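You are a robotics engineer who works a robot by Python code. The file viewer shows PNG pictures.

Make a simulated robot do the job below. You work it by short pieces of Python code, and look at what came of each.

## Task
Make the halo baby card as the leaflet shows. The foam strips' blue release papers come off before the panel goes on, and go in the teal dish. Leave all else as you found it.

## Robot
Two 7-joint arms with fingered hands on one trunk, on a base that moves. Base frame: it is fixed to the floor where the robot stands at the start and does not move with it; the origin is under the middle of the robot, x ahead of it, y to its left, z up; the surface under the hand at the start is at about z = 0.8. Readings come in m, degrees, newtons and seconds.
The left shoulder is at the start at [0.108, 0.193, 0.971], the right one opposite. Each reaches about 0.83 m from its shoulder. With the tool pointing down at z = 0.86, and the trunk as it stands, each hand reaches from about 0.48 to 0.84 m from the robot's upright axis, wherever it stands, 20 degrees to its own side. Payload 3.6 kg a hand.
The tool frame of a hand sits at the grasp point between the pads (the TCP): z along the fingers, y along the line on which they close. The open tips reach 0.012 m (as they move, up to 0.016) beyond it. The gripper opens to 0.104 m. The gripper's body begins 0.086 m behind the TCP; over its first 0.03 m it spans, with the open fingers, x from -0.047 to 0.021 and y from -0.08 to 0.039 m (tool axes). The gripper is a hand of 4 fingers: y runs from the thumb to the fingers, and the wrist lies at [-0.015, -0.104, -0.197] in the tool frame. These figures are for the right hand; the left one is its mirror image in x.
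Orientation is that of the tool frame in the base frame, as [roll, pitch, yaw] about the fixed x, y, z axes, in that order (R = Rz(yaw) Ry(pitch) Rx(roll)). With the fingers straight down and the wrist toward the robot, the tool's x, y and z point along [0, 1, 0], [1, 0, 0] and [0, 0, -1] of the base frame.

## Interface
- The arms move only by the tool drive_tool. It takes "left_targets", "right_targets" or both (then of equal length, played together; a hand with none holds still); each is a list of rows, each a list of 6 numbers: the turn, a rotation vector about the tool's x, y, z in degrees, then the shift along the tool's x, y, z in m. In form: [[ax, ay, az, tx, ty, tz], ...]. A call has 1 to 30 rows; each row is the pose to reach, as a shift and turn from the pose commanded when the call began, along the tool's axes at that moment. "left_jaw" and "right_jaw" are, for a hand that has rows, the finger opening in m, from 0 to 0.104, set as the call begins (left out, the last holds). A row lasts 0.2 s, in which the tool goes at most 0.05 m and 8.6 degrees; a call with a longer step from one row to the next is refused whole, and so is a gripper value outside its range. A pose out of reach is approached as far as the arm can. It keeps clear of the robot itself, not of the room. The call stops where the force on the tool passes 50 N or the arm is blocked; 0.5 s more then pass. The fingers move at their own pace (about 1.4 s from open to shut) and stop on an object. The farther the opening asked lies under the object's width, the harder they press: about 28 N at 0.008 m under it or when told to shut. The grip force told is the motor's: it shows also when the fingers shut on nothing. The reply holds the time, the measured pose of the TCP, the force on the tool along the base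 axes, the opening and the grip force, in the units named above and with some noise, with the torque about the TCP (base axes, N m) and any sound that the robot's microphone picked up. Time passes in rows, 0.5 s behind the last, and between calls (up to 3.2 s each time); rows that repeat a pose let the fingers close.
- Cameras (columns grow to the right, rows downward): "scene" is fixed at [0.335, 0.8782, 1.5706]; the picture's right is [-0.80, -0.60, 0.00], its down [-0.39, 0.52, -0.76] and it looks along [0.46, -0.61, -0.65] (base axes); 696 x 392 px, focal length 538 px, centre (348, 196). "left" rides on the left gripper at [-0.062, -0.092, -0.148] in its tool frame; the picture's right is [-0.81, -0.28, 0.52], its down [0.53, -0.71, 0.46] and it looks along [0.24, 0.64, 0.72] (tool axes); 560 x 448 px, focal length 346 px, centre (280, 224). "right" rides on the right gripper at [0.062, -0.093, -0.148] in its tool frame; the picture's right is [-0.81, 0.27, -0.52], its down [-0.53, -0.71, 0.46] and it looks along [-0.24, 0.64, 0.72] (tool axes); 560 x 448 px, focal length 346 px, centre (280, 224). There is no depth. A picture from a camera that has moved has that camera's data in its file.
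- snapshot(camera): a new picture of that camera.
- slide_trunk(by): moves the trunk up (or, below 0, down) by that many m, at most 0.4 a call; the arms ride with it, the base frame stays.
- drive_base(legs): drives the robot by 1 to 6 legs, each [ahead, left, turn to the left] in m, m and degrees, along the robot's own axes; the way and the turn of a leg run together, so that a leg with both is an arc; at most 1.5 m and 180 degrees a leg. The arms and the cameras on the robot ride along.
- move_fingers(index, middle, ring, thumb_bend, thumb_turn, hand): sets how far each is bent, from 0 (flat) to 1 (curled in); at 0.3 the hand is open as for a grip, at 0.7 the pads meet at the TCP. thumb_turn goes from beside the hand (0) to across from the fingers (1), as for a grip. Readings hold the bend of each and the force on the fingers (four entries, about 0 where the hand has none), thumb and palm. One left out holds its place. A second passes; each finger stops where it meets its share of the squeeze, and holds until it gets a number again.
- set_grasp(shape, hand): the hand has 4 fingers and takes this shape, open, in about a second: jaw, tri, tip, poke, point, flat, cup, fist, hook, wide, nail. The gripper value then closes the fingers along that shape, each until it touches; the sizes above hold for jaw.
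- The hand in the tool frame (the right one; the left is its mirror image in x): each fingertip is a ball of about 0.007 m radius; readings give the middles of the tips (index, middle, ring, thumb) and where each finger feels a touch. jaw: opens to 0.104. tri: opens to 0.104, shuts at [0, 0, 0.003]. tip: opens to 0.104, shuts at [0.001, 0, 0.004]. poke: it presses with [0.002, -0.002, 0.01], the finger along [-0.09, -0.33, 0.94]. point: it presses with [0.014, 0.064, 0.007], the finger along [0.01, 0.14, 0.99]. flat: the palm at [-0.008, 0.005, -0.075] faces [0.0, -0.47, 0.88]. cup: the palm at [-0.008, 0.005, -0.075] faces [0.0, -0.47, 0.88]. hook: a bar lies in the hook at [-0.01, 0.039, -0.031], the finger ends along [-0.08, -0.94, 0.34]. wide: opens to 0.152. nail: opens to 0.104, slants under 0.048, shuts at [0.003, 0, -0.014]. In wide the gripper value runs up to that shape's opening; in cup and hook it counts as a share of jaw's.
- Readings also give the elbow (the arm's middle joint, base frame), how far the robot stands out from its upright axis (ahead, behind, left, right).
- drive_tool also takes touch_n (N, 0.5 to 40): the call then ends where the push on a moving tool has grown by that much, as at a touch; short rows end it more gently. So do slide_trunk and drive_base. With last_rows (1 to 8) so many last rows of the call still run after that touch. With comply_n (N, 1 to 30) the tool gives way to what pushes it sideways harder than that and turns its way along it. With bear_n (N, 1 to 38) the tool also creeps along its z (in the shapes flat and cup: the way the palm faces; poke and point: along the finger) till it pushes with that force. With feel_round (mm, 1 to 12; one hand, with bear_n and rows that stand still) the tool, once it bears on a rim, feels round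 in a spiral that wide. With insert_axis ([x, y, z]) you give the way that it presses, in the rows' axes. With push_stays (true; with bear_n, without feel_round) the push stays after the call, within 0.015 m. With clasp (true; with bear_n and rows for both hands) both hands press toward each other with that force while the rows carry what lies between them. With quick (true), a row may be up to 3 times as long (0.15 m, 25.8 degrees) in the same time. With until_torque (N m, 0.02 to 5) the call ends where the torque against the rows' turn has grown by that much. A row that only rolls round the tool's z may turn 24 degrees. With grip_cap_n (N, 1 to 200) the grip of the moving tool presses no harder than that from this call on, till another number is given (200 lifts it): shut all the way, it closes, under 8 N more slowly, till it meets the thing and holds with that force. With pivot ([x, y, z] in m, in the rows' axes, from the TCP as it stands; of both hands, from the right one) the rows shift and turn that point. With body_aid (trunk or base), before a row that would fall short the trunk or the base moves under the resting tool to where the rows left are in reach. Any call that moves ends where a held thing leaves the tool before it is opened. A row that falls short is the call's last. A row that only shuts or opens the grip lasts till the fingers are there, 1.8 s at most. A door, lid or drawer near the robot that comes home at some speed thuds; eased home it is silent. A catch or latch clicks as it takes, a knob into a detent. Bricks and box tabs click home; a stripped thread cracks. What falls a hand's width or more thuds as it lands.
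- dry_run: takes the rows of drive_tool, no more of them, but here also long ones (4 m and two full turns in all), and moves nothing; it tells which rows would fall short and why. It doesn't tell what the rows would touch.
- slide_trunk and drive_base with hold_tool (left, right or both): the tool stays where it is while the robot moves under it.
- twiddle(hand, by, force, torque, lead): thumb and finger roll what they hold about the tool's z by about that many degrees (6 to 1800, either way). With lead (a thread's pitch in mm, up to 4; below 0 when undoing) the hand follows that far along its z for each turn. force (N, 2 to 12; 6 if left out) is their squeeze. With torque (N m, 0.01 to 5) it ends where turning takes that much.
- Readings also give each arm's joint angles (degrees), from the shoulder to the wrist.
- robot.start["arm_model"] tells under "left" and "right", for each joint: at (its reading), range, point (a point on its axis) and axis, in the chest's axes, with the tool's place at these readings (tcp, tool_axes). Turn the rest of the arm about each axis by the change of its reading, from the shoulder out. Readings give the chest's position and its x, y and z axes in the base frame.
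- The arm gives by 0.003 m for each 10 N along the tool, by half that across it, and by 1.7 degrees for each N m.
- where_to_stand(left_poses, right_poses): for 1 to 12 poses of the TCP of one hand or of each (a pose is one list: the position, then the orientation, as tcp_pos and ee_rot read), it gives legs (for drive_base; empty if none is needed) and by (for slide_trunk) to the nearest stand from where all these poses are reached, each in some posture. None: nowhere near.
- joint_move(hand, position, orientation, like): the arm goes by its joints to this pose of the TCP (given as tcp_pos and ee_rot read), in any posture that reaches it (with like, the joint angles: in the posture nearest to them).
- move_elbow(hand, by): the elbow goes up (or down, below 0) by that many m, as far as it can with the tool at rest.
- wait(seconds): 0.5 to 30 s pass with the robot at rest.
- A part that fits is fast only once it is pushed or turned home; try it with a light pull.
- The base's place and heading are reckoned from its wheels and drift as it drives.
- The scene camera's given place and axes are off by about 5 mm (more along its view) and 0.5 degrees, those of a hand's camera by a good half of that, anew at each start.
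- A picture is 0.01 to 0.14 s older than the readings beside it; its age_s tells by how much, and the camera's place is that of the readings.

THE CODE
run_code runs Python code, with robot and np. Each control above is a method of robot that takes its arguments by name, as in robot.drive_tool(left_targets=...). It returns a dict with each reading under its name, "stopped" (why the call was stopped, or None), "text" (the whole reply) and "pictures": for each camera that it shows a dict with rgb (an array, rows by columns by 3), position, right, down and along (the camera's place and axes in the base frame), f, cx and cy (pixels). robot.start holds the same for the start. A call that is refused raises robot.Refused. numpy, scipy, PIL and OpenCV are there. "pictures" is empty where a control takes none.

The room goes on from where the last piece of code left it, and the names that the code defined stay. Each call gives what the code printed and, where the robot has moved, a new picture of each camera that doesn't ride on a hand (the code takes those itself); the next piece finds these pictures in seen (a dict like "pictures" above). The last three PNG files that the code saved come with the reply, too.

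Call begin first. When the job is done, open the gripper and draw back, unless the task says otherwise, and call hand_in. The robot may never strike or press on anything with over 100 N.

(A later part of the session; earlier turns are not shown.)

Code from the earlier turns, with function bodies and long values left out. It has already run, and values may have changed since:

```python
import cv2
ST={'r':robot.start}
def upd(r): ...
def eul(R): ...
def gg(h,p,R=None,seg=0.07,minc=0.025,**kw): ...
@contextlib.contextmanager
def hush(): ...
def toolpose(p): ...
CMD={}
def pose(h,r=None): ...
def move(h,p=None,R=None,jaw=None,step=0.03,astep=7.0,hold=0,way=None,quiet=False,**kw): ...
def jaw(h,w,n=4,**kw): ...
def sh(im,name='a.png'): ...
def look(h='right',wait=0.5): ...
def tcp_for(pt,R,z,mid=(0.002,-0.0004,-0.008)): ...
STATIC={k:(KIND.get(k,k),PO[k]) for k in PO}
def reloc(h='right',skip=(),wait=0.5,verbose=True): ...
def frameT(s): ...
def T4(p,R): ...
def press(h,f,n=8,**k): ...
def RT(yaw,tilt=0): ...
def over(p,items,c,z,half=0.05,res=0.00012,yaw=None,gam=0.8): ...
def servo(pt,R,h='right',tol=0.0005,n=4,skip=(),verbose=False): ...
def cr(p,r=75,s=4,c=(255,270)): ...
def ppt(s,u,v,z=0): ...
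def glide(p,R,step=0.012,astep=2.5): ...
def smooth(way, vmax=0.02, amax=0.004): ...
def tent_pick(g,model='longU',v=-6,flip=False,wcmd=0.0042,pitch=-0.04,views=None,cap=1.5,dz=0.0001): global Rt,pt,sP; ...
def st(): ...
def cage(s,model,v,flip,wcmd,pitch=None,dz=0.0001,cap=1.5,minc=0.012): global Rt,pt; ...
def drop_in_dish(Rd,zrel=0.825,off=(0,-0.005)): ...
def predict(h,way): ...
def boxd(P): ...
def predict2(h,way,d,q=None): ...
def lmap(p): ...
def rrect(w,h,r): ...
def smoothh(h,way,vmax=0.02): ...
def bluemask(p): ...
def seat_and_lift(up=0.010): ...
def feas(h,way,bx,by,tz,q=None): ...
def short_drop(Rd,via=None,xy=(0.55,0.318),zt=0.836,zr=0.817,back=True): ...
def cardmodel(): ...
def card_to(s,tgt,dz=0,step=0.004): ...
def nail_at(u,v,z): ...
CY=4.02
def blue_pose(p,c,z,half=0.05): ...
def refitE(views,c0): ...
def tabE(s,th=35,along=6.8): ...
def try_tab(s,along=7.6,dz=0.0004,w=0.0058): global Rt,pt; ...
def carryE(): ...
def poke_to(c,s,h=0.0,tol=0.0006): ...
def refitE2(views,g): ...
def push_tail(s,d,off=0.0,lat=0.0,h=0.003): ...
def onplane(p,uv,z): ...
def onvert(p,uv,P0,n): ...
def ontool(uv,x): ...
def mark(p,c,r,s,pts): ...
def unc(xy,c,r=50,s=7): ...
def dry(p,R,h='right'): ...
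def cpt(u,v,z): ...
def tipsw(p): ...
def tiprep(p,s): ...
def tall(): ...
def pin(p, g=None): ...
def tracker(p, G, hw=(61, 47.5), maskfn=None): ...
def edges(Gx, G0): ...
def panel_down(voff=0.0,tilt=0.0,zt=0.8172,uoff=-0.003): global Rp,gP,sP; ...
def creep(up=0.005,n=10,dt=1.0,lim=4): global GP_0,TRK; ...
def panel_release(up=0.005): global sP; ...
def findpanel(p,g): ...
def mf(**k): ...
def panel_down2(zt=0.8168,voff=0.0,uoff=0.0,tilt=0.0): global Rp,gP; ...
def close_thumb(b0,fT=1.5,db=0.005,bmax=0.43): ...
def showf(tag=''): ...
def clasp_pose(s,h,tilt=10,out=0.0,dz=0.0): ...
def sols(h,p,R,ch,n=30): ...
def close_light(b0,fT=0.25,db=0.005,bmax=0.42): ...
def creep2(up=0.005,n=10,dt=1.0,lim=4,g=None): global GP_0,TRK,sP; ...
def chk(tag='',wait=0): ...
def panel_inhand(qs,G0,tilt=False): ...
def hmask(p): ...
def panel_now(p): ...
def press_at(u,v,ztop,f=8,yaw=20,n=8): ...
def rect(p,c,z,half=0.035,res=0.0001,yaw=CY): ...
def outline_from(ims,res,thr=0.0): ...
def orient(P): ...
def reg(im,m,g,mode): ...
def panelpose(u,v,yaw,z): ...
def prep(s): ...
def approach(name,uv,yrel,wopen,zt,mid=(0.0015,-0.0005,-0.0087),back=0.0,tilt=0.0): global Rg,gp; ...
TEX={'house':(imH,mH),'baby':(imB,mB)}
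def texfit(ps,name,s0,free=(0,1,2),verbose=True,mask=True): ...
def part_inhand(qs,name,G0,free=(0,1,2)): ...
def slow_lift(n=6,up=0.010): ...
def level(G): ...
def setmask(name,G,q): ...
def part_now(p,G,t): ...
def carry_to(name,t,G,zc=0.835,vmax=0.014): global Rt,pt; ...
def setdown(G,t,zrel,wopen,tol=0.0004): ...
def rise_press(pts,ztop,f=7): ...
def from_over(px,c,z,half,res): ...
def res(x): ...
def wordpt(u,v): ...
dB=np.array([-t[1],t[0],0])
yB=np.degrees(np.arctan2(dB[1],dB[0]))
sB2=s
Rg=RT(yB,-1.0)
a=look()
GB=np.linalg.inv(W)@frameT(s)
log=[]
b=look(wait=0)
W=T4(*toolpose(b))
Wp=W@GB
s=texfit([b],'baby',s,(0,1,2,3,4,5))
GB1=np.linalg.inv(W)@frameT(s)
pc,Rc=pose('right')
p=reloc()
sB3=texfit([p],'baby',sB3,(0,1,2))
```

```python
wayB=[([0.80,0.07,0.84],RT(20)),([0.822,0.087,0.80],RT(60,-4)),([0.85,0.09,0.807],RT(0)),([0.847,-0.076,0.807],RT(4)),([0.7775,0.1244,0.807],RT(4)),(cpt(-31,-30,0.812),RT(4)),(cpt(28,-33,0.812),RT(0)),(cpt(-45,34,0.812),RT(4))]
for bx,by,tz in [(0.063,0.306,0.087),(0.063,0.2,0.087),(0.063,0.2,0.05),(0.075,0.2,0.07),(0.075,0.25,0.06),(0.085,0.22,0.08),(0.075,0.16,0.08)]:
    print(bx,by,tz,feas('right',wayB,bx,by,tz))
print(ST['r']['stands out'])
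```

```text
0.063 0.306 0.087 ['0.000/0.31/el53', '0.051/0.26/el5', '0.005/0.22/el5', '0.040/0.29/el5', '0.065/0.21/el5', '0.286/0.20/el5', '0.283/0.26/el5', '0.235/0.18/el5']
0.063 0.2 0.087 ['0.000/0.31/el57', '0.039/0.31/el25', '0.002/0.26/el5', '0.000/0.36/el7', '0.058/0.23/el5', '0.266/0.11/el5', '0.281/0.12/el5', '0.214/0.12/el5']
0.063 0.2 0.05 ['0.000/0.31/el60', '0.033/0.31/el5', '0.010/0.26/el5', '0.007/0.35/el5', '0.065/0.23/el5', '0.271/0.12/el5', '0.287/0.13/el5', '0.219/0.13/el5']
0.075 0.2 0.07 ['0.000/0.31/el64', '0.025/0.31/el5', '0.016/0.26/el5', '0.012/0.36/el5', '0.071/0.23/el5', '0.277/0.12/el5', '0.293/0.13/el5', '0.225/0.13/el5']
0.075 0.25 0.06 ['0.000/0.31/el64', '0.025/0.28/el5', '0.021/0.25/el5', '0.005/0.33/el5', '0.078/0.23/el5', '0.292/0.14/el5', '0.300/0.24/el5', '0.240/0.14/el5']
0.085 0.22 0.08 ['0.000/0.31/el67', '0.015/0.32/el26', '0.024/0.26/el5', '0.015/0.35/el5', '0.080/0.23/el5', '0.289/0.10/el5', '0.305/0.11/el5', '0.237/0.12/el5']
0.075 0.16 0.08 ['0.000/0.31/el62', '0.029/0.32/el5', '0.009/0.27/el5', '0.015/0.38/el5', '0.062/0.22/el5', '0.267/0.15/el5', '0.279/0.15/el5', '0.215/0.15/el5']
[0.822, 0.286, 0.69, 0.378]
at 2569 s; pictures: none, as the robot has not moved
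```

```python
IXN=lambda w: np.array([0.0015,w/2+0.0025,-0.006])   # index nail tip in the tool frame
def nail_pull(start,yaw,dist,w=0.044,tilt=-4,f=1.5):
    R=RT(yaw,tilt);d=-RT(yaw)[:,1];g=np.array([start[0],start[1],0.8053])-R@IXN(w)
    jaw('right',w,n=3)
    with hush(): assert gg('right',g+[0,0,0.02],R,seg=0.1)
    reloc(verbose=False);move('right',g+[0,0,0.006],R,step=0.005,quiet=True);p=servo(g+[0,0,0.002],R);a=cr(p,r=110,s=3,c=(260,290))
    with hush(): press('right',f,6)
    tall();pc,Rc=pose('right')
    r=move('right',pc+d*dist,Rc,step=0.0012,quiet=True,bear_n=f);tall();b=cr(look(),r=110,s=3,c=(260,290))
    pc,Rc=pose('right');move('right',pc-d*0.002+[0,0,0.002],R,quiet=True);move('right',pc-d*0.002+[0,0,0.025],R,step=0.006,quiet=True);return a,b
def find_flat(name,g,z,views):
    ps=[]
    for pp,RR in views:
        with hush(): assert gg('right',pp,RR,seg=0.1)
        ps.append(reloc(verbose=False))
    # coarse: template search in the rectified picture
    im,m=TEX[name];I=rect(ps[0],g,z,half=0.06,res=0.00056).astype(np.float32);best=(-9,)
    sm=cv2.resize(im,None,fx=0.25,fy=0.25,interpolation=cv2.INTER_AREA);mm=cv2.resize(cv2.dilate(m.astype(np.uint8),np.ones((13,13),np.uint8)),sm.shape[:2],interpolation=cv2.INTER_NEAREST);n=sm.shape[0]
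    for dy in np.arange(-60,61,3):
        M=cv2.getRotationMatrix2D((n/2,n/2),float(g[2]-CY+dy),1);t=cv2.warpAffine(sm,M,(n,n));k=cv2.warpAffine(mm,M,(n,n),flags=cv2.INTER_NEAREST)
        R_=np.nan_to_num(cv2.matchTemplate(I,t,cv2.TM_CCOEFF_NORMED,mask=np.repeat(k[...,None],3,2).astype(np.float32)),posinf=0,neginf=0);_,v,_,l=cv2.minMaxLoc(R_)
        if v>best[0]: best=(v,l,dy)
    c=from_over((best[1][0]+n/2,best[1][1]+n/2),g,z,0.06,0.00056);s=texfit(ps,name,[c[0],c[1],g[2]+best[2],z]);return s,ps
curl=ppt(sB3,*wordpt(3.5,-23.5));print(curl)
d35=np.array([np.cos(np.radians(32)),np.sin(np.radians(32)),0])
print(dry(np.r_[(curl+0.004*d35)[:2],0.8053]-RT(32,-4)@IXN(0.044),RT(32,-4)))
a,b=nail_pull(curl+0.004*d35,32,0.019)
sB3,ps=find_flat('baby',np.array([0.818,0.08,45]),0.8062,[([0.82,0.04,0.845],RT(-5))])
sh(np.hstack([a,b,cv2.resize(over(ps[0],[('baby',sB3),STATIC['sent']],sB3,0.8062,half=0.06,res=0.00015),(660,660))]),'a.png')
```

```text
[0.8347 0.1084 0.8062]
every row is in reach
servo err mm [0.46 0.01 0.  ] its 0
w 0.0441 gf 0.0 ff [1.4, 0.1, 0.0, 0.0, 0.1, 0.0] F [0.3, -1.1, 1.1] 
 touch [[0.0043, 0.0266, -0.0051], None, None, None] 
 tips [[0.001, 0.0285, -0.0136], [-0.0083, -0.0039, -0.048], [-0.0249, -0.0062, -0.0549], [0.001, -0.0296, -0.014]] None
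w 0.044 gf 0.0 ff [1.5, 0.0, 0.0, 0.0, 0.0, 0.0] F [-0.3, -0.1, 1.8] 
 touch [[0.0047, 0.0262, -0.0061], None, None, None] 
 tips [[0.001, 0.0285, -0.0136], [-0.0083, -0.0039, -0.048], [-0.0249, -0.0062, -0.0549], [0.001, -0.0296, -0.014]] None
tex baby [ 0.816   0.0808 40.2727  0.8062  0.      0.    ] rms 0.25 n 12191
at 2584 s; pictures: scene, a.png
```

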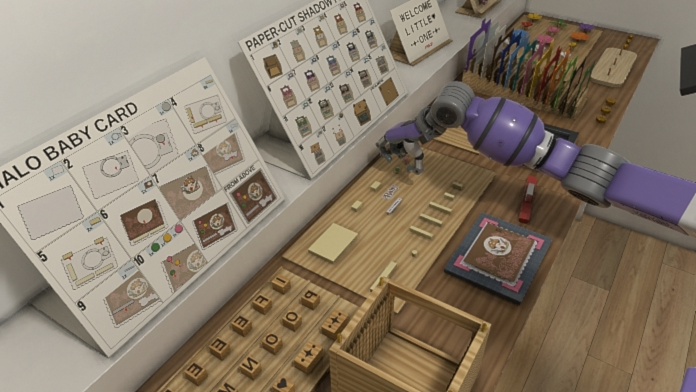

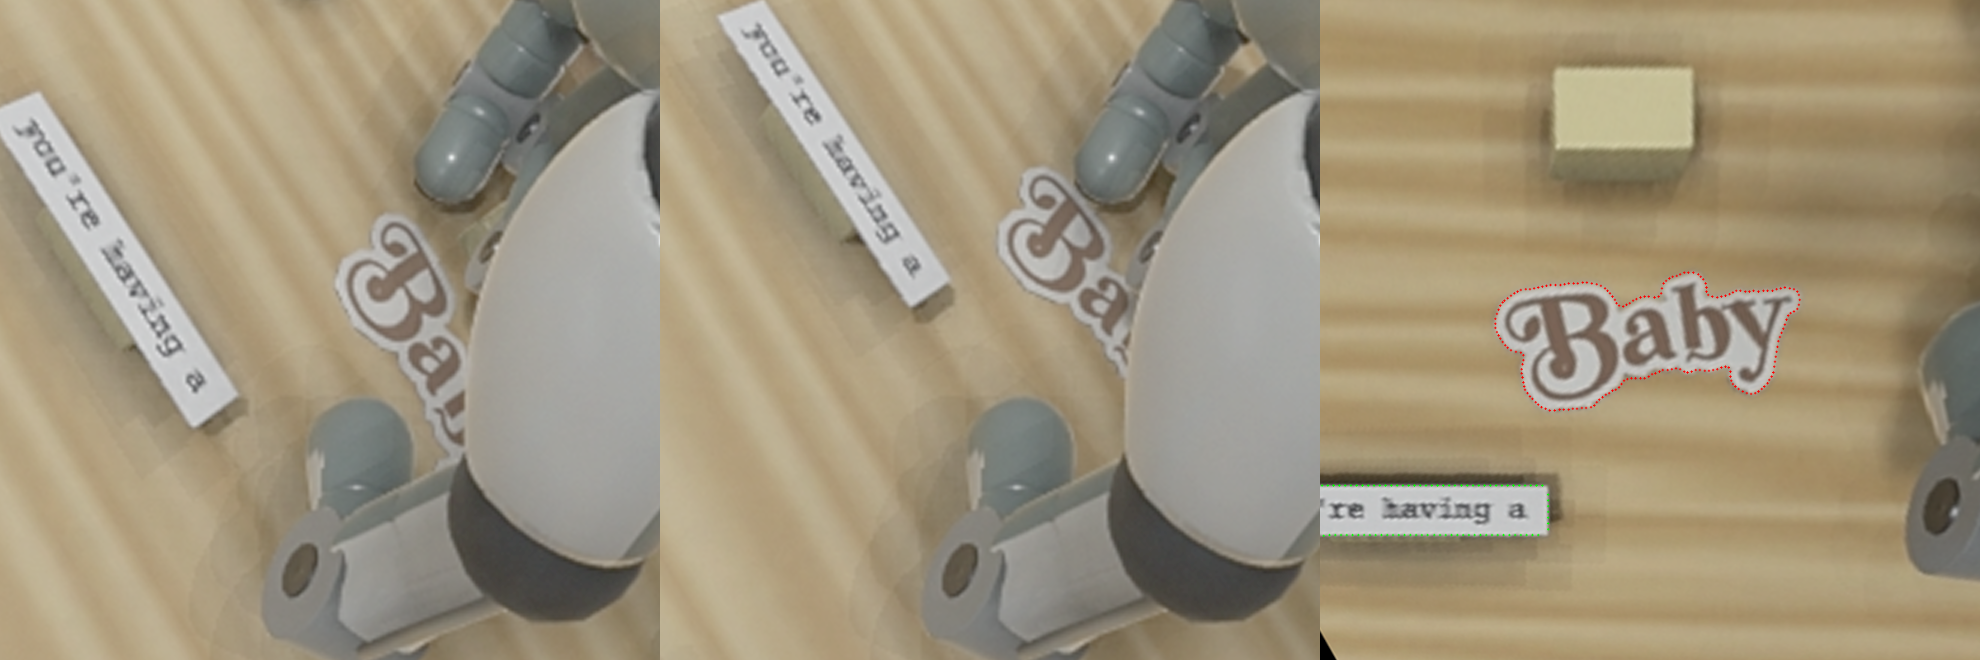

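```python
e=ppt(sB3,*wordpt(42,-25.2));d_=np.array([np.cos(np.radians(0)),0,0])
a,b=nail_pull(e+0.004*d_,0,0.014)
sB3,ps=find_flat('baby',np.array([0.811,0.08,30]),0.8062,[([0.815,0.04,0.845],RT(-5))])
sh(np.hstack([a,b,cv2.resize(over(ps[0],[('baby',sB3),STATIC['sent']],sB3,0.8062,half=0.06,res=0.00015),(660,660))]),'a.png')
```

```text
servo err mm [ 0.15 -0.05 -0.79] its 3
w 0.044 gf 0.1 ff [2.5, 0.1, 0.0, 0.0, 0.0, 0.0] F [0.1, 0.3, 3.0] 
 touch [[0.0051, 0.025, -0.0071], None, None, None] 
 tips [[0.0016, 0.0287, -0.0133], [-0.0083, -0.0039, -0.048], [-0.0249, -0.0062, -0.0549], [0.001, -0.0296, -0.014]] None
w 0.0441 gf 0.1 ff [1.1, 0.0, 0.0, 0.1, 0.1, 0.0] F [0.1, 0.3, 1.0] 
 touch [[0.0051, 0.026, -0.0076], None, None, None] 
 tips [[0.0016, 0.0287, -0.0133], [-0.0083, -0.0039, -0.048], [-0.0249, -0.0062, -0.0549], [0.001, -0.0296, -0.014]] None
tex baby [ 0.809   0.0816 33.9596  0.8062  0.      0.    ] rms 0.24 n 12191
at 2599 s; pictures: scene, a.png
```

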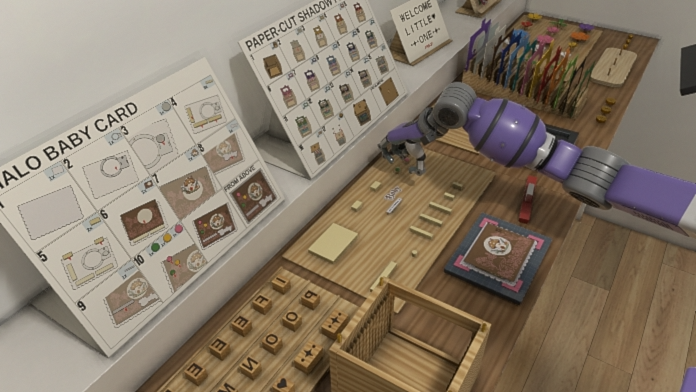

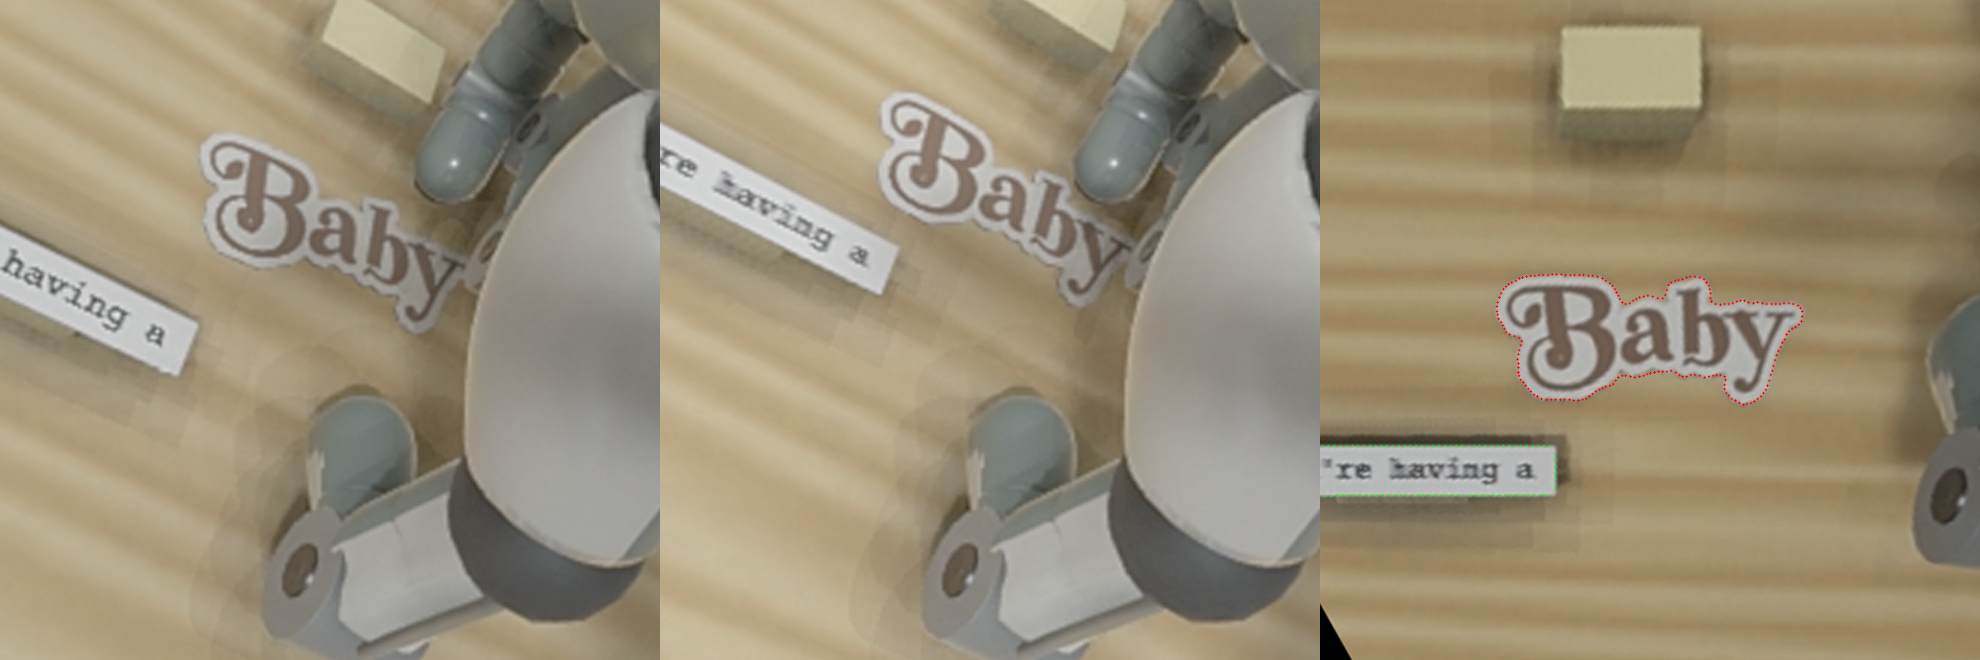

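```python
STATIC['baby']=('baby',sB3[:4])
uvG=wordpt(27,-34.5);yG=sB3[2]-31
Rg=RT(yG,0.8);gp=tcp_for(ppt(sB3,*uvG),Rg,0.7995,(0.002,-0.0003,-0.006))
jaw('right',0.027,n=4,grip_cap_n=200)
with hush(): assert gg('right',gp+[0,0,0.02],Rg,seg=0.1)
reloc(verbose=False);move('right',gp+[0,0,0.006],Rg,step=0.005,quiet=True);p=servo(gp+[0,0,0.002],Rg)
STATIC.pop('baby')
with hush(): press('right',3.5,7)
tall();sh(cr(look(wait=0),r=90,s=4,c=(255,285)),'a.png')
```

```text
servo err mm [1.01 0.25 3.55] its 3
w 0.0272 gf 0.0 ff [3.0, 0.1, 0.1, 0.1, 0.1, 0.0] F [0.0, 0.8, 3.1] 
 touch [[0.0004, 0.0373, -0.011], None, None, None] 
 tips [[0.0021, 0.0211, -0.0135], [-0.0083, -0.0039, -0.048], [-0.0249, -0.0062, -0.0549], [0.002, -0.0214, -0.0156]] None
at 2609 s; pictures: scene, a.png
```

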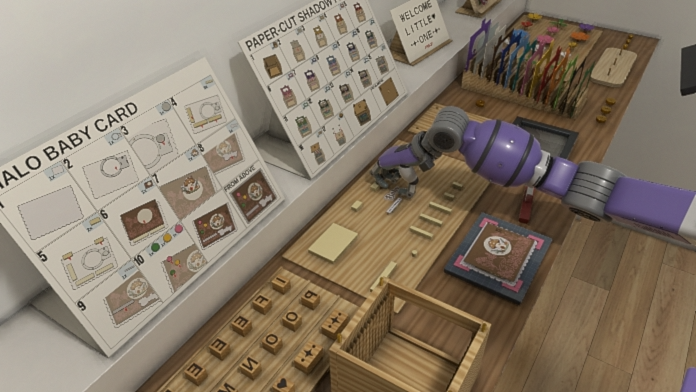

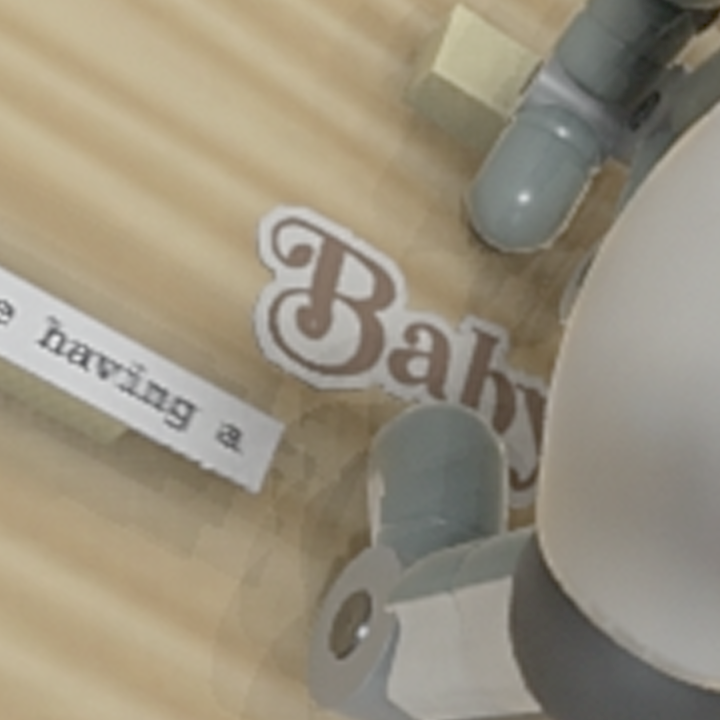

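```python
pc,Rc=pose('right');move('right',pc+[0,0,0.025],Rg,step=0.006,quiet=True)
e=ppt(sB3,*wordpt(42,-25.2));d_=np.array([1.,0,0])
a,b=nail_pull(e+0.003*d_,0,0.018)
sB3,ps=find_flat('baby',np.array([0.80,0.08,27]),0.8062,[([0.805,0.035,0.845],RT(-5))])
sh(np.hstack([a,b,cv2.resize(over(ps[0],[('baby',sB3),STATIC['sent']],sB3,0.8062,half=0.06,res=0.00015),(660,660))]),'a.png')
```

```text
servo err mm [0.41 0.2  0.97] its 3
w 0.0444 gf 0.1 ff [2.4, 0.1, 0.0, 0.0, 0.0, 0.1] F [0.7, -1.0, 1.9] 
 touch [[0.0052, 0.0258, -0.0069], None, None, None] 
 tips [[0.0025, 0.0287, -0.014], [-0.0083, -0.0039, -0.048], [-0.0249, -0.0062, -0.0549], [0.001, -0.0298, -0.0153]] None
w 0.0442 gf 0.0 ff [1.5, 0.0, 0.0, 0.0, 0.0, 0.0] F [1.7, -0.3, 0.5] 
 touch [[0.0049, 0.026, -0.0072], None, None, None] 
 tips [[0.0025, 0.0287, -0.014], [-0.0083, -0.0039, -0.048], [-0.0249, -0.0062, -0.0549], [0.001, -0.0298, -0.0153]] None
tex baby [ 0.7978  0.0846 23.318   0.8062  0.      0.    ] rms 0.32 n 12191
at 2626 s; pictures: scene, a.png
```

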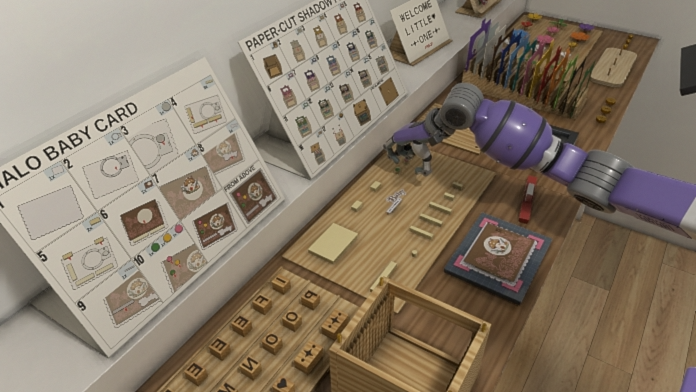

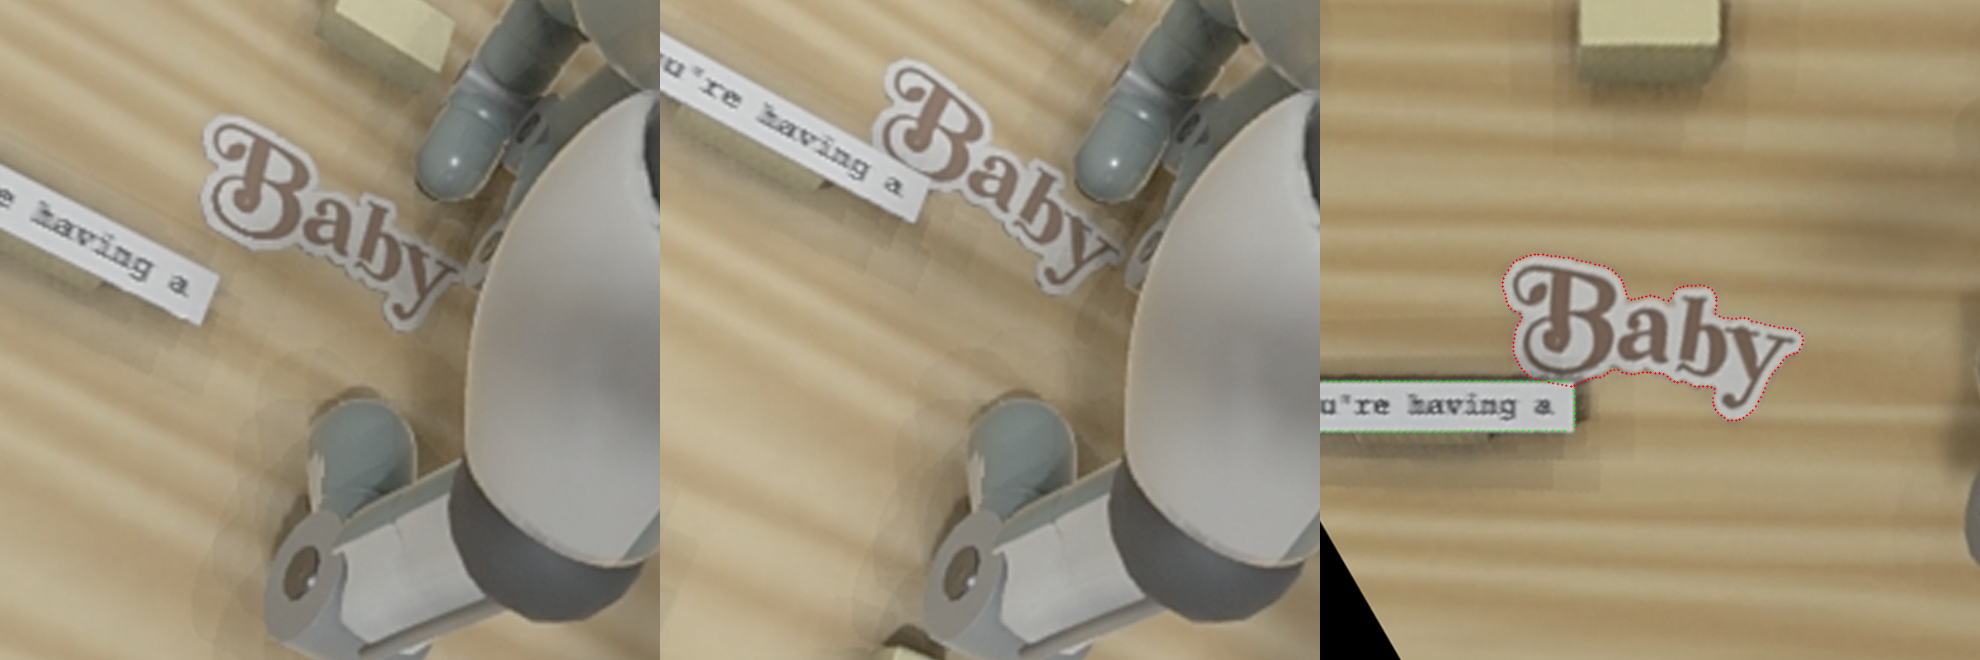

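```python
STATIC['baby']=('baby',sB3[:4])
uvG=wordpt(30,-34.7);yG=-4.0
Rg=RT(yG,0.8);gp=tcp_for(ppt(sB3,*uvG),Rg,0.7995,(0.002,-0.0003,-0.006))+0.001*RT(yG)[:,1]
jaw('right',0.027,n=4,grip_cap_n=200)
with hush(): assert gg('right',gp+[0,0,0.02],Rg,seg=0.1)
reloc(verbose=False);p=servo(gp+[0,0,0.010],Rg)
for dz in (0.007,0.004,0.002):
    r=move('right',gp+[0,0,dz],Rg,step=0.003,quiet=True);print(r['right_finger forces'],r.get('right_touch'))
p=servo(gp+[0,0,0.002],Rg)
STATIC.pop('baby')
with hush(): press('right',3.5,7)
tall();sh(cr(look(wait=0),r=90,s=4,c=(255,285)),'a.png')
```

```text
servo err mm [ 0.15 -0.17 -0.41] its 0
[0.1, 0.0, 0.0, 0.0, 0.1, 0.0] None
[0.0, 0.0, 0.0, 0.0, 0.0, 0.1] None
[0.0, 0.0, 0.0, 0.0, 0.0, 0.1] None
servo err mm [-2.15  0.04  0.66] its 3
w 0.0269 gf 0.0 ff [1.2, 0.0, 0.0, 0.1, 2.2, 0.1] F [-0.9, -0.8, 3.3] 
 touch [[0.0058, 0.0164, -0.0069], None, None, [0.001, -0.0222, -0.0063]] 
 tips [[0.0025, 0.0211, -0.0143], [-0.0077, -0.0041, -0.0471], [-0.0249, -0.0062, -0.0549], [0.0021, -0.0205, -0.0156]] None
at 2637 s; pictures: scene, a.png
```

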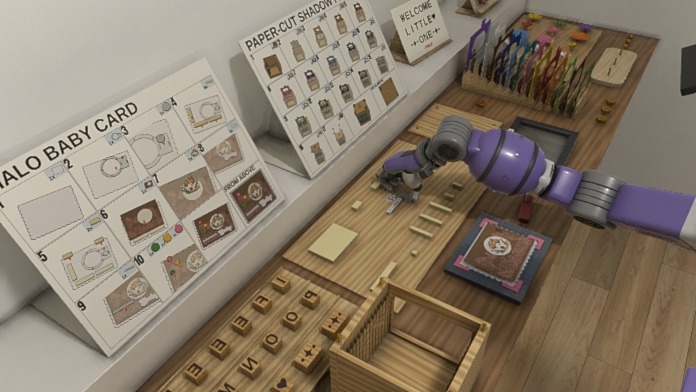

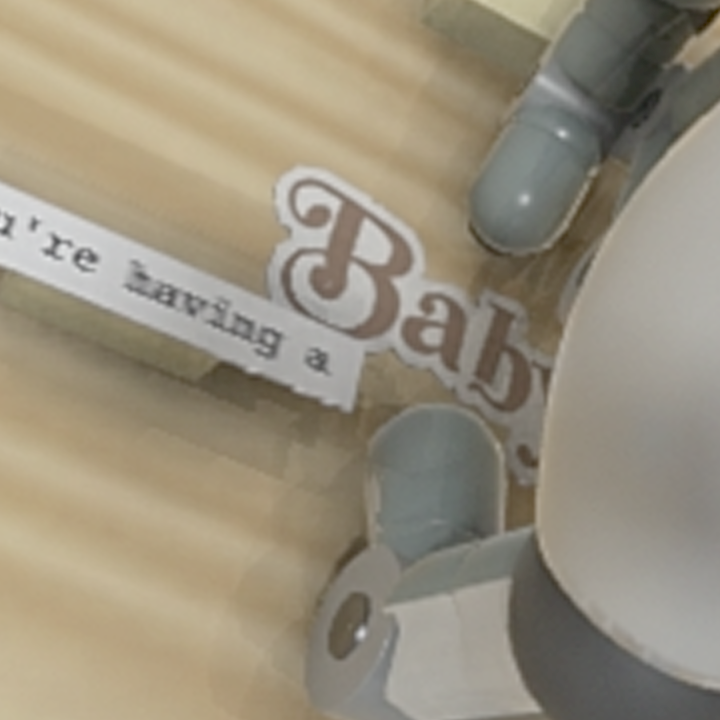

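```python
r=upd(robot.drive_tool(right_targets=[[0]*6]*8,right_jaw=0.011,grip_cap_n=5,bear_n=3));CMD.pop('right',None);tall()
a=look();tall();W=T4(*toolpose(a))
def seeB(q,g):
    s=texfit([q],'baby',g,(0,1,2),verbose=False);s=texfit([q],'baby',s,(0,1,2,3,4,5));G=np.linalg.inv(T4(*toolpose(q)))@frameT(s)
    f=lambda u,v:(G[:3,3]+G[:3,:2]@wordpt(u,v)/1000)*1000
    print('top edge',f(30,-23.2).round(1),'bottom edge',f(30,-46).round(1),'B',f(10,-34).round(1),'yaw rel %.1f'%(s[2]-31-(eul(toolpose(q)[1])[2]-90)));return s,G
sB4,GB=seeB(a,np.r_[sB3[:3],0.8065,0,0])
sh(np.hstack([cr(a,r=90,s=4,c=(255,285)),cv2.resize(over(a,[('baby',sB4)],sB4,sB4[3],half=0.036,res=0.0001),(720,720))]),'a.png')
```

```text
w 0.0173 gf 5.1 ff [8.2, 0.0, 0.1, 0.1, 5.7, 0.0] F [0.0, -0.4, 3.7] 
 touch [[0.0012, 0.0116, -0.0066], None, None, [-0.0008, -0.0121, -0.0076]] 
 tips [[0.0035, 0.0159, -0.0139], [-0.0079, -0.0029, -0.0577], [-0.0256, -0.0047, -0.0643], [0.0012, -0.017, -0.0151]] None
w 0.0173 gf 5.0 ff [8.1, 0.0, 0.1, 0.0, 5.7, 0.1] F [0.9, 0.8, 3.5] 
 touch [[0.0009, 0.0111, -0.0076], None, None, [-0.0008, -0.0121, -0.0077]] 
 tips [[0.0035, 0.0159, -0.0139], [-0.0079, -0.0029, -0.0577], [-0.0256, -0.0047, -0.0643], [0.0012, -0.017, -0.0151]] None
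tex baby [ 0.797   0.0828 23.044   0.8071 -0.0058 -0.0086] rms 0.39 n 8228
top edge [ 1.6 11.3 -7.1] bottom edge [  2.  -11.5  -7.6] B [21.8  0.8 -7.4] yaw rel -4.0
at 2639 s; pictures: scene, a.png
```

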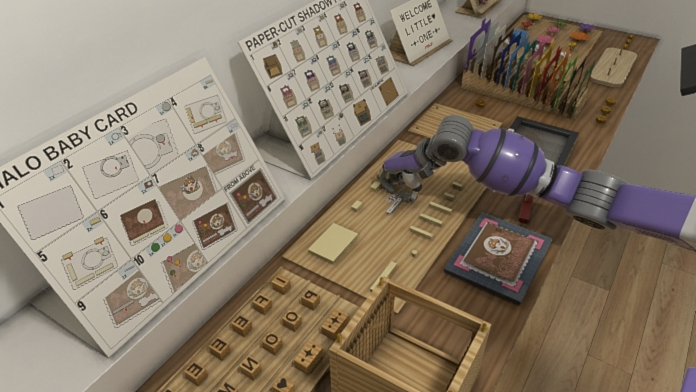

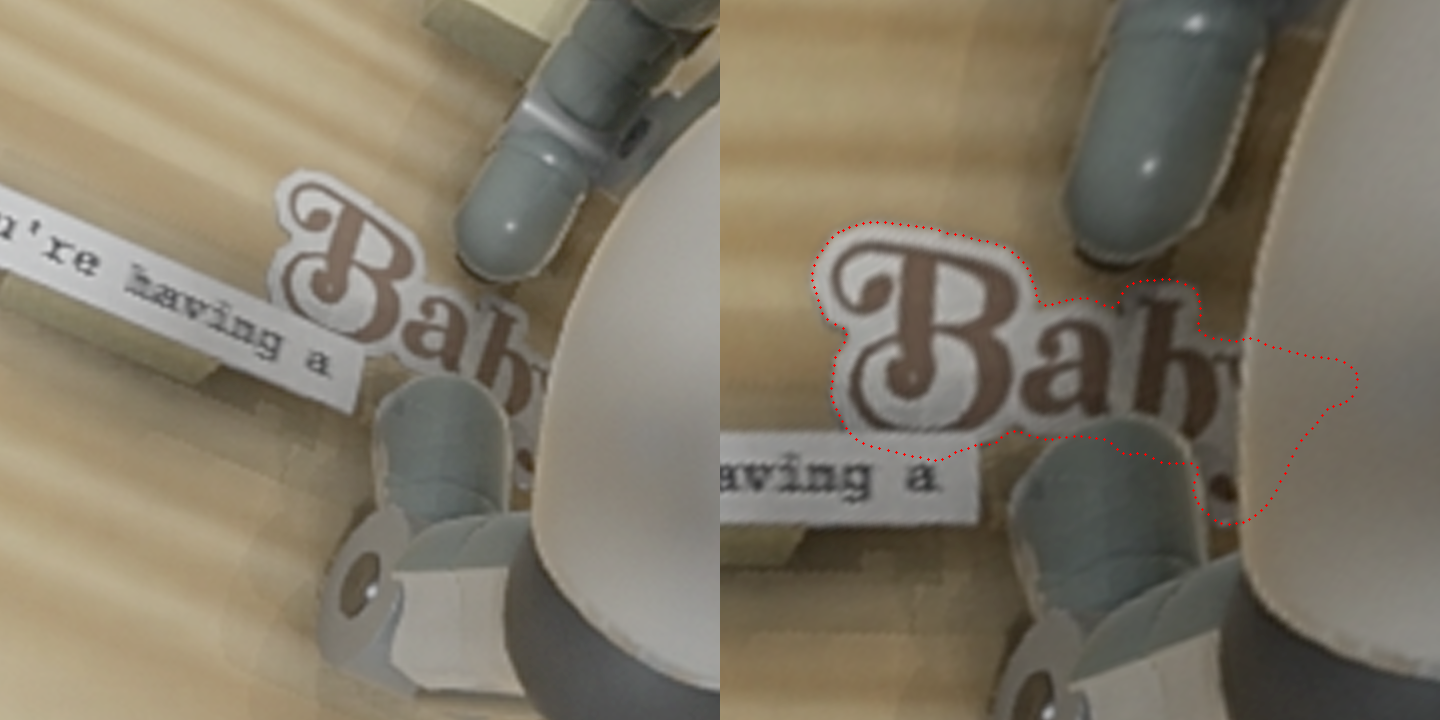

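```python
pc,Rc=pose('right');r=glide(pc+[0,0,0.005],Rc,step=0.0025);tall()
b=look();Wp=T4(*toolpose(b))@GB
sB5,GB1=seeB(b,np.array([Wp[0,3],Wp[1,3],sB4[2],Wp[2,3]-0.001,0,0]));tall()
sh(np.hstack([cr(b,r=90,s=4,c=(255,285)),cv2.resize(over(b,[('baby',sB5)],sB5,sB5[3],half=0.036,res=0.0001),(720,720))]),'a.png')
```

```text
w 0.0168 gf 5.0 ff [4.1, 0.0, 0.0, 0.0, 4.3, 0.0] F [0.0, -0.8, 0.0] 
 touch [[-0.0006, 0.0111, -0.0069], None, None, [-0.0005, -0.0111, -0.0068]] 
 tips [[0.0031, 0.0152, -0.0133], [-0.0079, -0.0029, -0.0577], [-0.0256, -0.0047, -0.0643], [0.0026, -0.0168, -0.0146]] None
tex baby [ 0.7973  0.0843 24.3215  0.8083 -0.0009 -0.0139] rms 0.39 n 8347
top edge [ 2.2 11.1 -6.5] bottom edge [  2.1 -11.7  -7. ] B [22.2  0.2 -6.6] yaw rel -2.7
w 0.0168 gf 5.0 ff [4.3, 0.1, 0.0, 0.0, 4.3, 0.0] F [-0.2, -0.2, 1.2] 
 touch [[0.0001, 0.0109, -0.0072], None, None, [-0.0014, -0.0124, -0.0071]] 
 tips [[0.0031, 0.0152, -0.0133], [-0.0079, -0.0029, -0.0577], [-0.0256, -0.0047, -0.0643], [0.0026, -0.0168, -0.0146]] None
at 2641 s; pictures: scene, a.png
```

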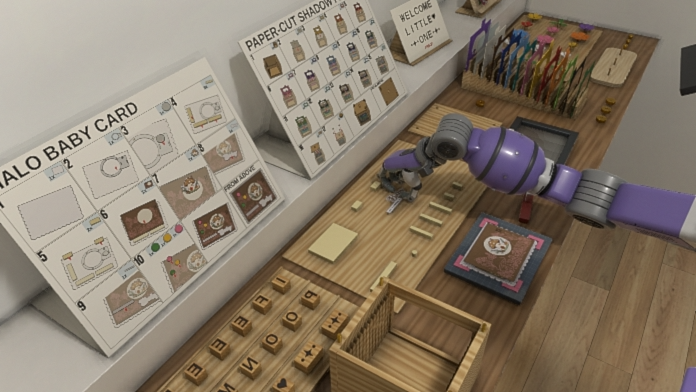

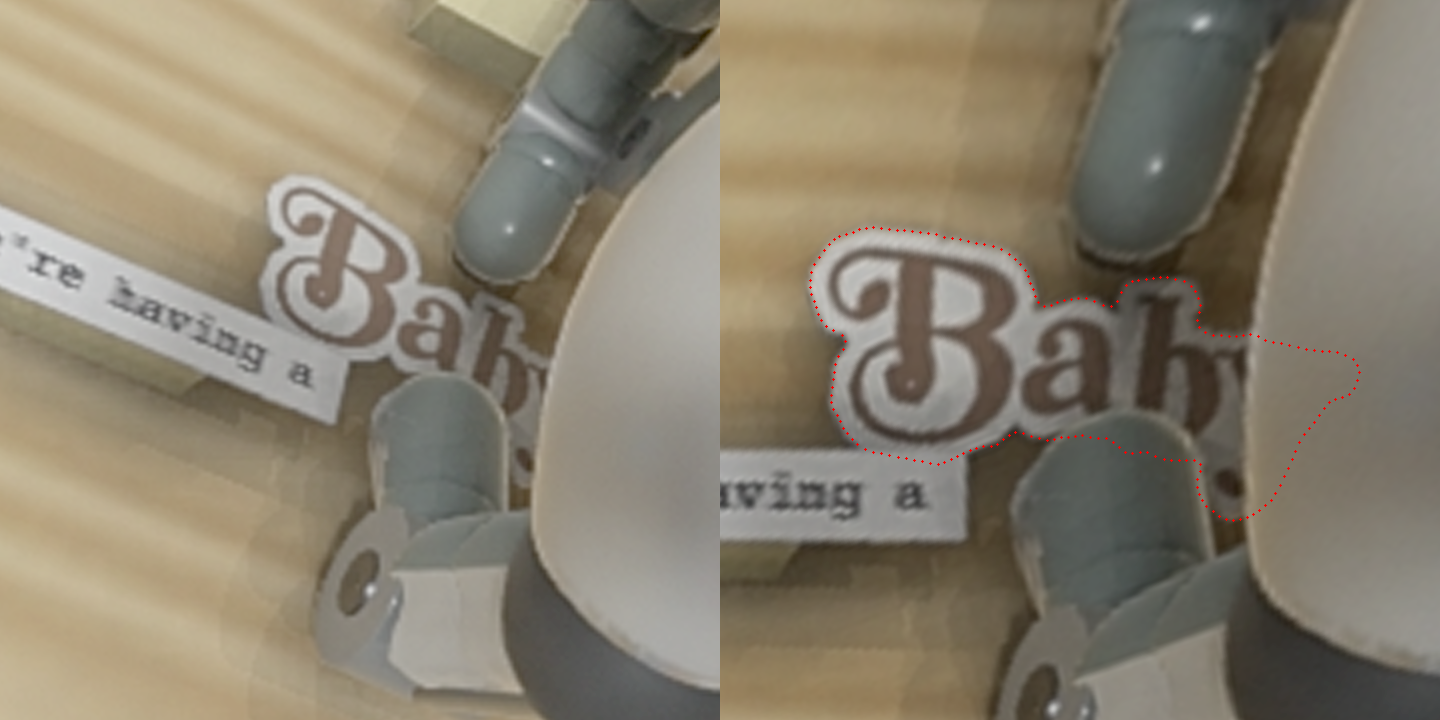

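```python
pc,Rc=pose('right');Rr_=RT(5.5,0.3)
c_in=GB1[:3,3]+GB1[:3,:2]@wordpt(28,-34.6)/1000
tg=np.array([0.8497,0.0897,0.8159])-Rr_@c_in;print(tg)
smooth([(pc+[0.004,0,0.004],Rc),(np.array([pc[0]+0.008,pc[1],0.813]),Rc),(tg+[0,0,0.004],Rr_)],vmax=0.006);tall()
b=reloc();Wp=T4(*toolpose(b))@GB1
sB6,GB2=seeB(b,np.array([Wp[0,3],Wp[1,3],sB5[2]+9.5,Wp[2,3],0,0]))
sh(np.hstack([cr(b,r=90,s=4,c=(255,285)),cv2.resize(over(b,[('baby',sB6)],sB6,0.815,half=0.036,res=0.0001),(720,720))]),'a.png')
```

```text
[0.8505 0.0856 0.8092]
w 0.0168 gf 5.3 ff [4.2, 0.0, 0.1, 0.0, 4.2, 0.0] F [0.4, -0.7, 0.0] 
 touch [[-0.0008, 0.0109, -0.0069], None, None, [-0.0007, -0.0121, -0.0067]] 
 tips [[0.0031, 0.0152, -0.0133], [-0.0079, -0.0029, -0.0577], [-0.0256, -0.0047, -0.0643], [0.0026, -0.0168, -0.0146]] None
camfit n 210 d [-0.01 -0.02  1.09 -0.4   0.65  0.3 ] sd [0.17 0.2  0.27] tool [0.849  0.0873 0.8126] cmd [0.8498 0.0859 0.8129]
tex baby [ 0.8502  0.0909 33.6318  0.8189  0.0135 -0.0198] rms 0.26 n 8395
top edge [ 2.2 11.4 -6.2] bottom edge [  1.9 -11.4  -6.6] B [22.1  0.4 -5.9] yaw rel -2.4
at 2644 s; pictures: scene, a.png
```

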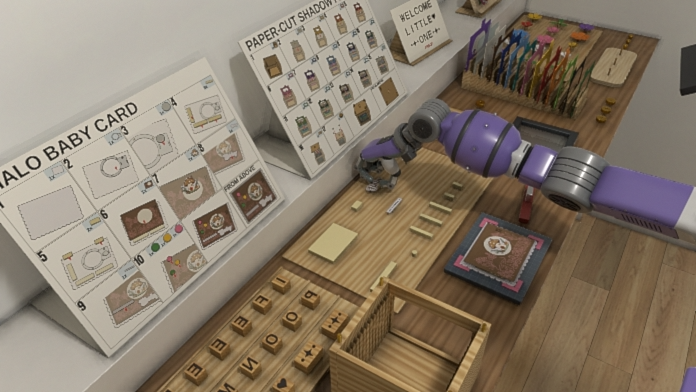

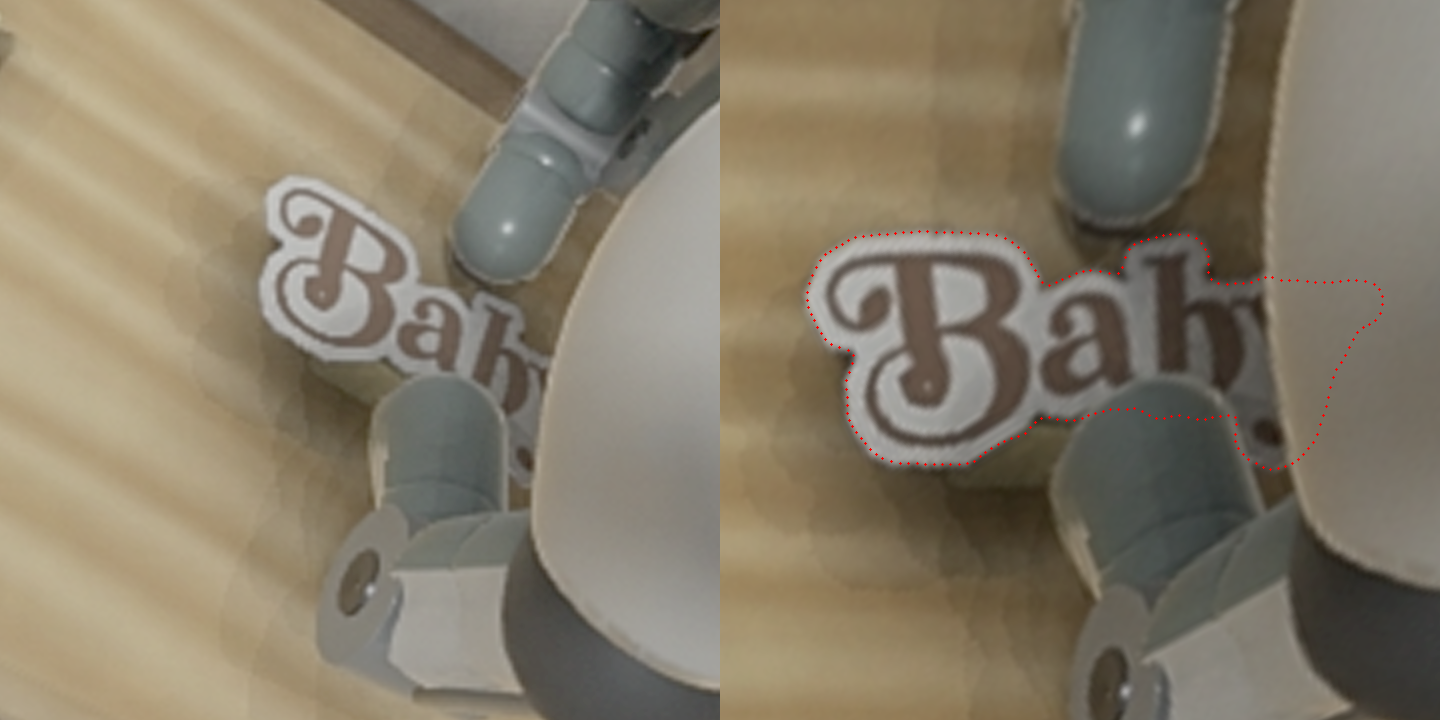

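```python
pc,Rc=pose('right')
move('right',[pc[0],pc[1],0.8096],Rc,step=0.001,quiet=True);upd(robot.wait(seconds=0.5));tall()
jaw('right',0.026,n=6,grip_cap_n=200)
move('right',[pc[0],pc[1],0.8064],Rc,step=0.0015,quiet=True);p=reloc();tall()
sB7,G_=seeB(p,np.r_[sB6[:3],0.816,0,0])
print(tiprep(p,np.r_[sB7[:2],sB7[2]-31,0.816])[[0,3]].tolist())
sh(cr(p,r=90,s=4,c=(255,285)),'a.png')
```

```text
w 0.0129 gf 4.7 ff [0.1, 0.0, 0.1, 0.0, 5.2, 0.0] F [-5.0, 1.2, 0.5] 
 touch [None, None, None, [0.0, -0.0102, -0.0077]] 
 tips [[0.0043, 0.0099, -0.0145], [-0.0079, -0.0029, -0.0577], [-0.0256, -0.0047, -0.0643], [0.003, -0.016, -0.0153]] None
camfit n 199 d [-0.36 -0.07  1.4  -0.92  0.77  0.93] sd [0.16 0.2  0.27] tool [0.8497 0.0868 0.8065] cmd [0.849  0.0873 0.8064]
w 0.0257 gf 0.1 ff [0.0, 0.1, 0.0, 0.1, 0.0, 0.1] F [0.2, -0.4, -0.3] 
 touch None 
 tips [[0.0023, 0.0207, -0.0128], [-0.01, -0.0033, -0.0473], [-0.0252, -0.0071, -0.0555], [0.0022, -0.0208, -0.0143]] None
tex baby [ 0.8503  0.0911 33.6017  0.8166 -0.0036 -0.013 ] rms 0.32 n 9544
top edge [ 2.9 10.8 -9.9] bottom edge [  2.7 -12.  -10.3] B [ 22.8  -0.2 -10. ] yaw rel -2.4
[[1.1, 19.7, 3.4], [2.9, -21.7, 4.7]]
at 2649 s; pictures: scene, a.png
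```

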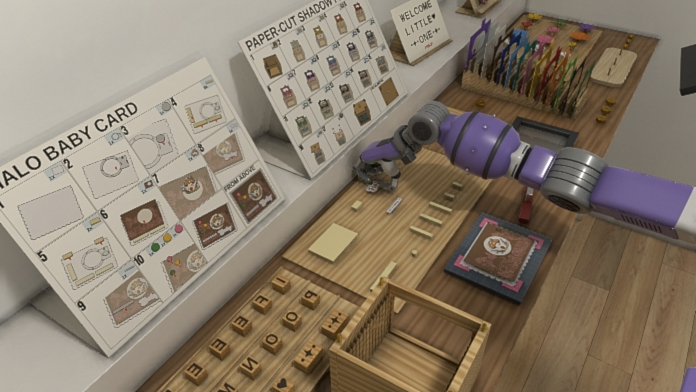

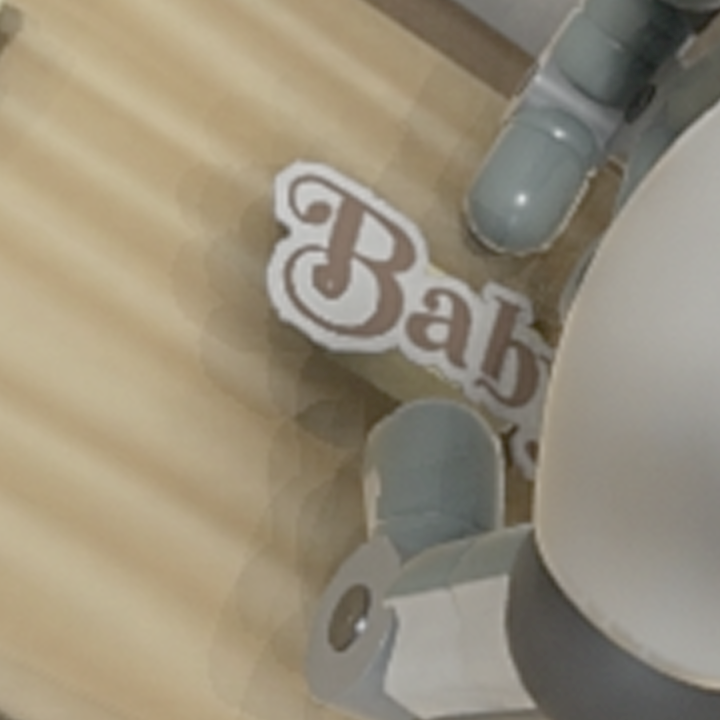

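```python
pc,Rc=pose('right');Rg=RT(sB7[2]-31,0.3);move('right',[pc[0]-0.0003,pc[1]+0.001,0.8066],Rg,quiet=True)
r=jaw('right',0.0125,n=8,grip_cap_n=2.5);tall();upd(robot.wait(seconds=0.5))
log=[]
for k in range(7):
    glide(pose('right')[0]+[0,0,0.0005],Rg);r=upd(robot.wait(seconds=0.5));log.append((st(),r['right_mean force'][2]))
print(log);tall()
b=reloc();sB8,GB=seeB(b,np.r_[sB7[:3],0.8175,0,0])
sh(cr(b,r=90,s=4,c=(255,285)),'a.png')
```

```text
w 0.0169 gf 2.9 ff [2.8, 0.0, 0.0, 0.0, 1.9, 0.0] F [0.7, -0.8, 0.9] 
 touch [[0.0022, 0.0111, -0.0091], None, None, [0.0057, -0.0117, -0.0091]] 
 tips [[0.003, 0.0157, -0.014], [-0.0088, -0.0037, -0.0519], [-0.0253, -0.0053, -0.0601], [0.0016, -0.0176, -0.015]] stopped in row 3 (right hand): the held thing left the tool; the commanded pose is now the measured one
[((0.0175, 2.3, 2.9, 3.0), 0.48), ((0.017, 2.2, 3.7, 3.2), 0.06), ((0.017, 2.4, 3.7, 3.2), 0.0), ((0.017, 2.5, 3.6, 3.2), -0.18), ((0.017, 2.5, 3.7, 3.2), 0.08), ((0.017, 2.4, 3.7, 3.2), 0.2), ((0.017, 2.6, 3.7, 3.2), -0.06)]
w 0.017 gf 2.6 ff [3.7, 0.1, 0.1, 0.1, 3.2, 0.0] F [-0.3, -0.4, 0.1] 
 touch [[0.0009, 0.0105, -0.0092], None, None, [0.0036, -0.0124, -0.0096]] 
 tips [[0.003, 0.0157, -0.014], [-0.0088, -0.0037, -0.0519], [-0.0253, -0.0053, -0.0601], [0.002, -0.0171, -0.0164]] None
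camfit n 213 d [-0.24 -0.11  0.43 -0.5   1.03  1.22] sd [0.17 0.2  0.28] tool [0.8501 0.089  0.8119] cmd [0.8494 0.0878 0.8101]
tex baby [ 0.8508  0.0918 33.4371  0.8207 -0.02   -0.0253] rms 0.29 n 8119
top edge [ 1.8 10.7 -8.4] bottom edge [  0.9 -12.1  -9.3] B [21.4 -0.9 -8.9] yaw rel -0.7
at 2658 s; pictures: scene, a.png
```

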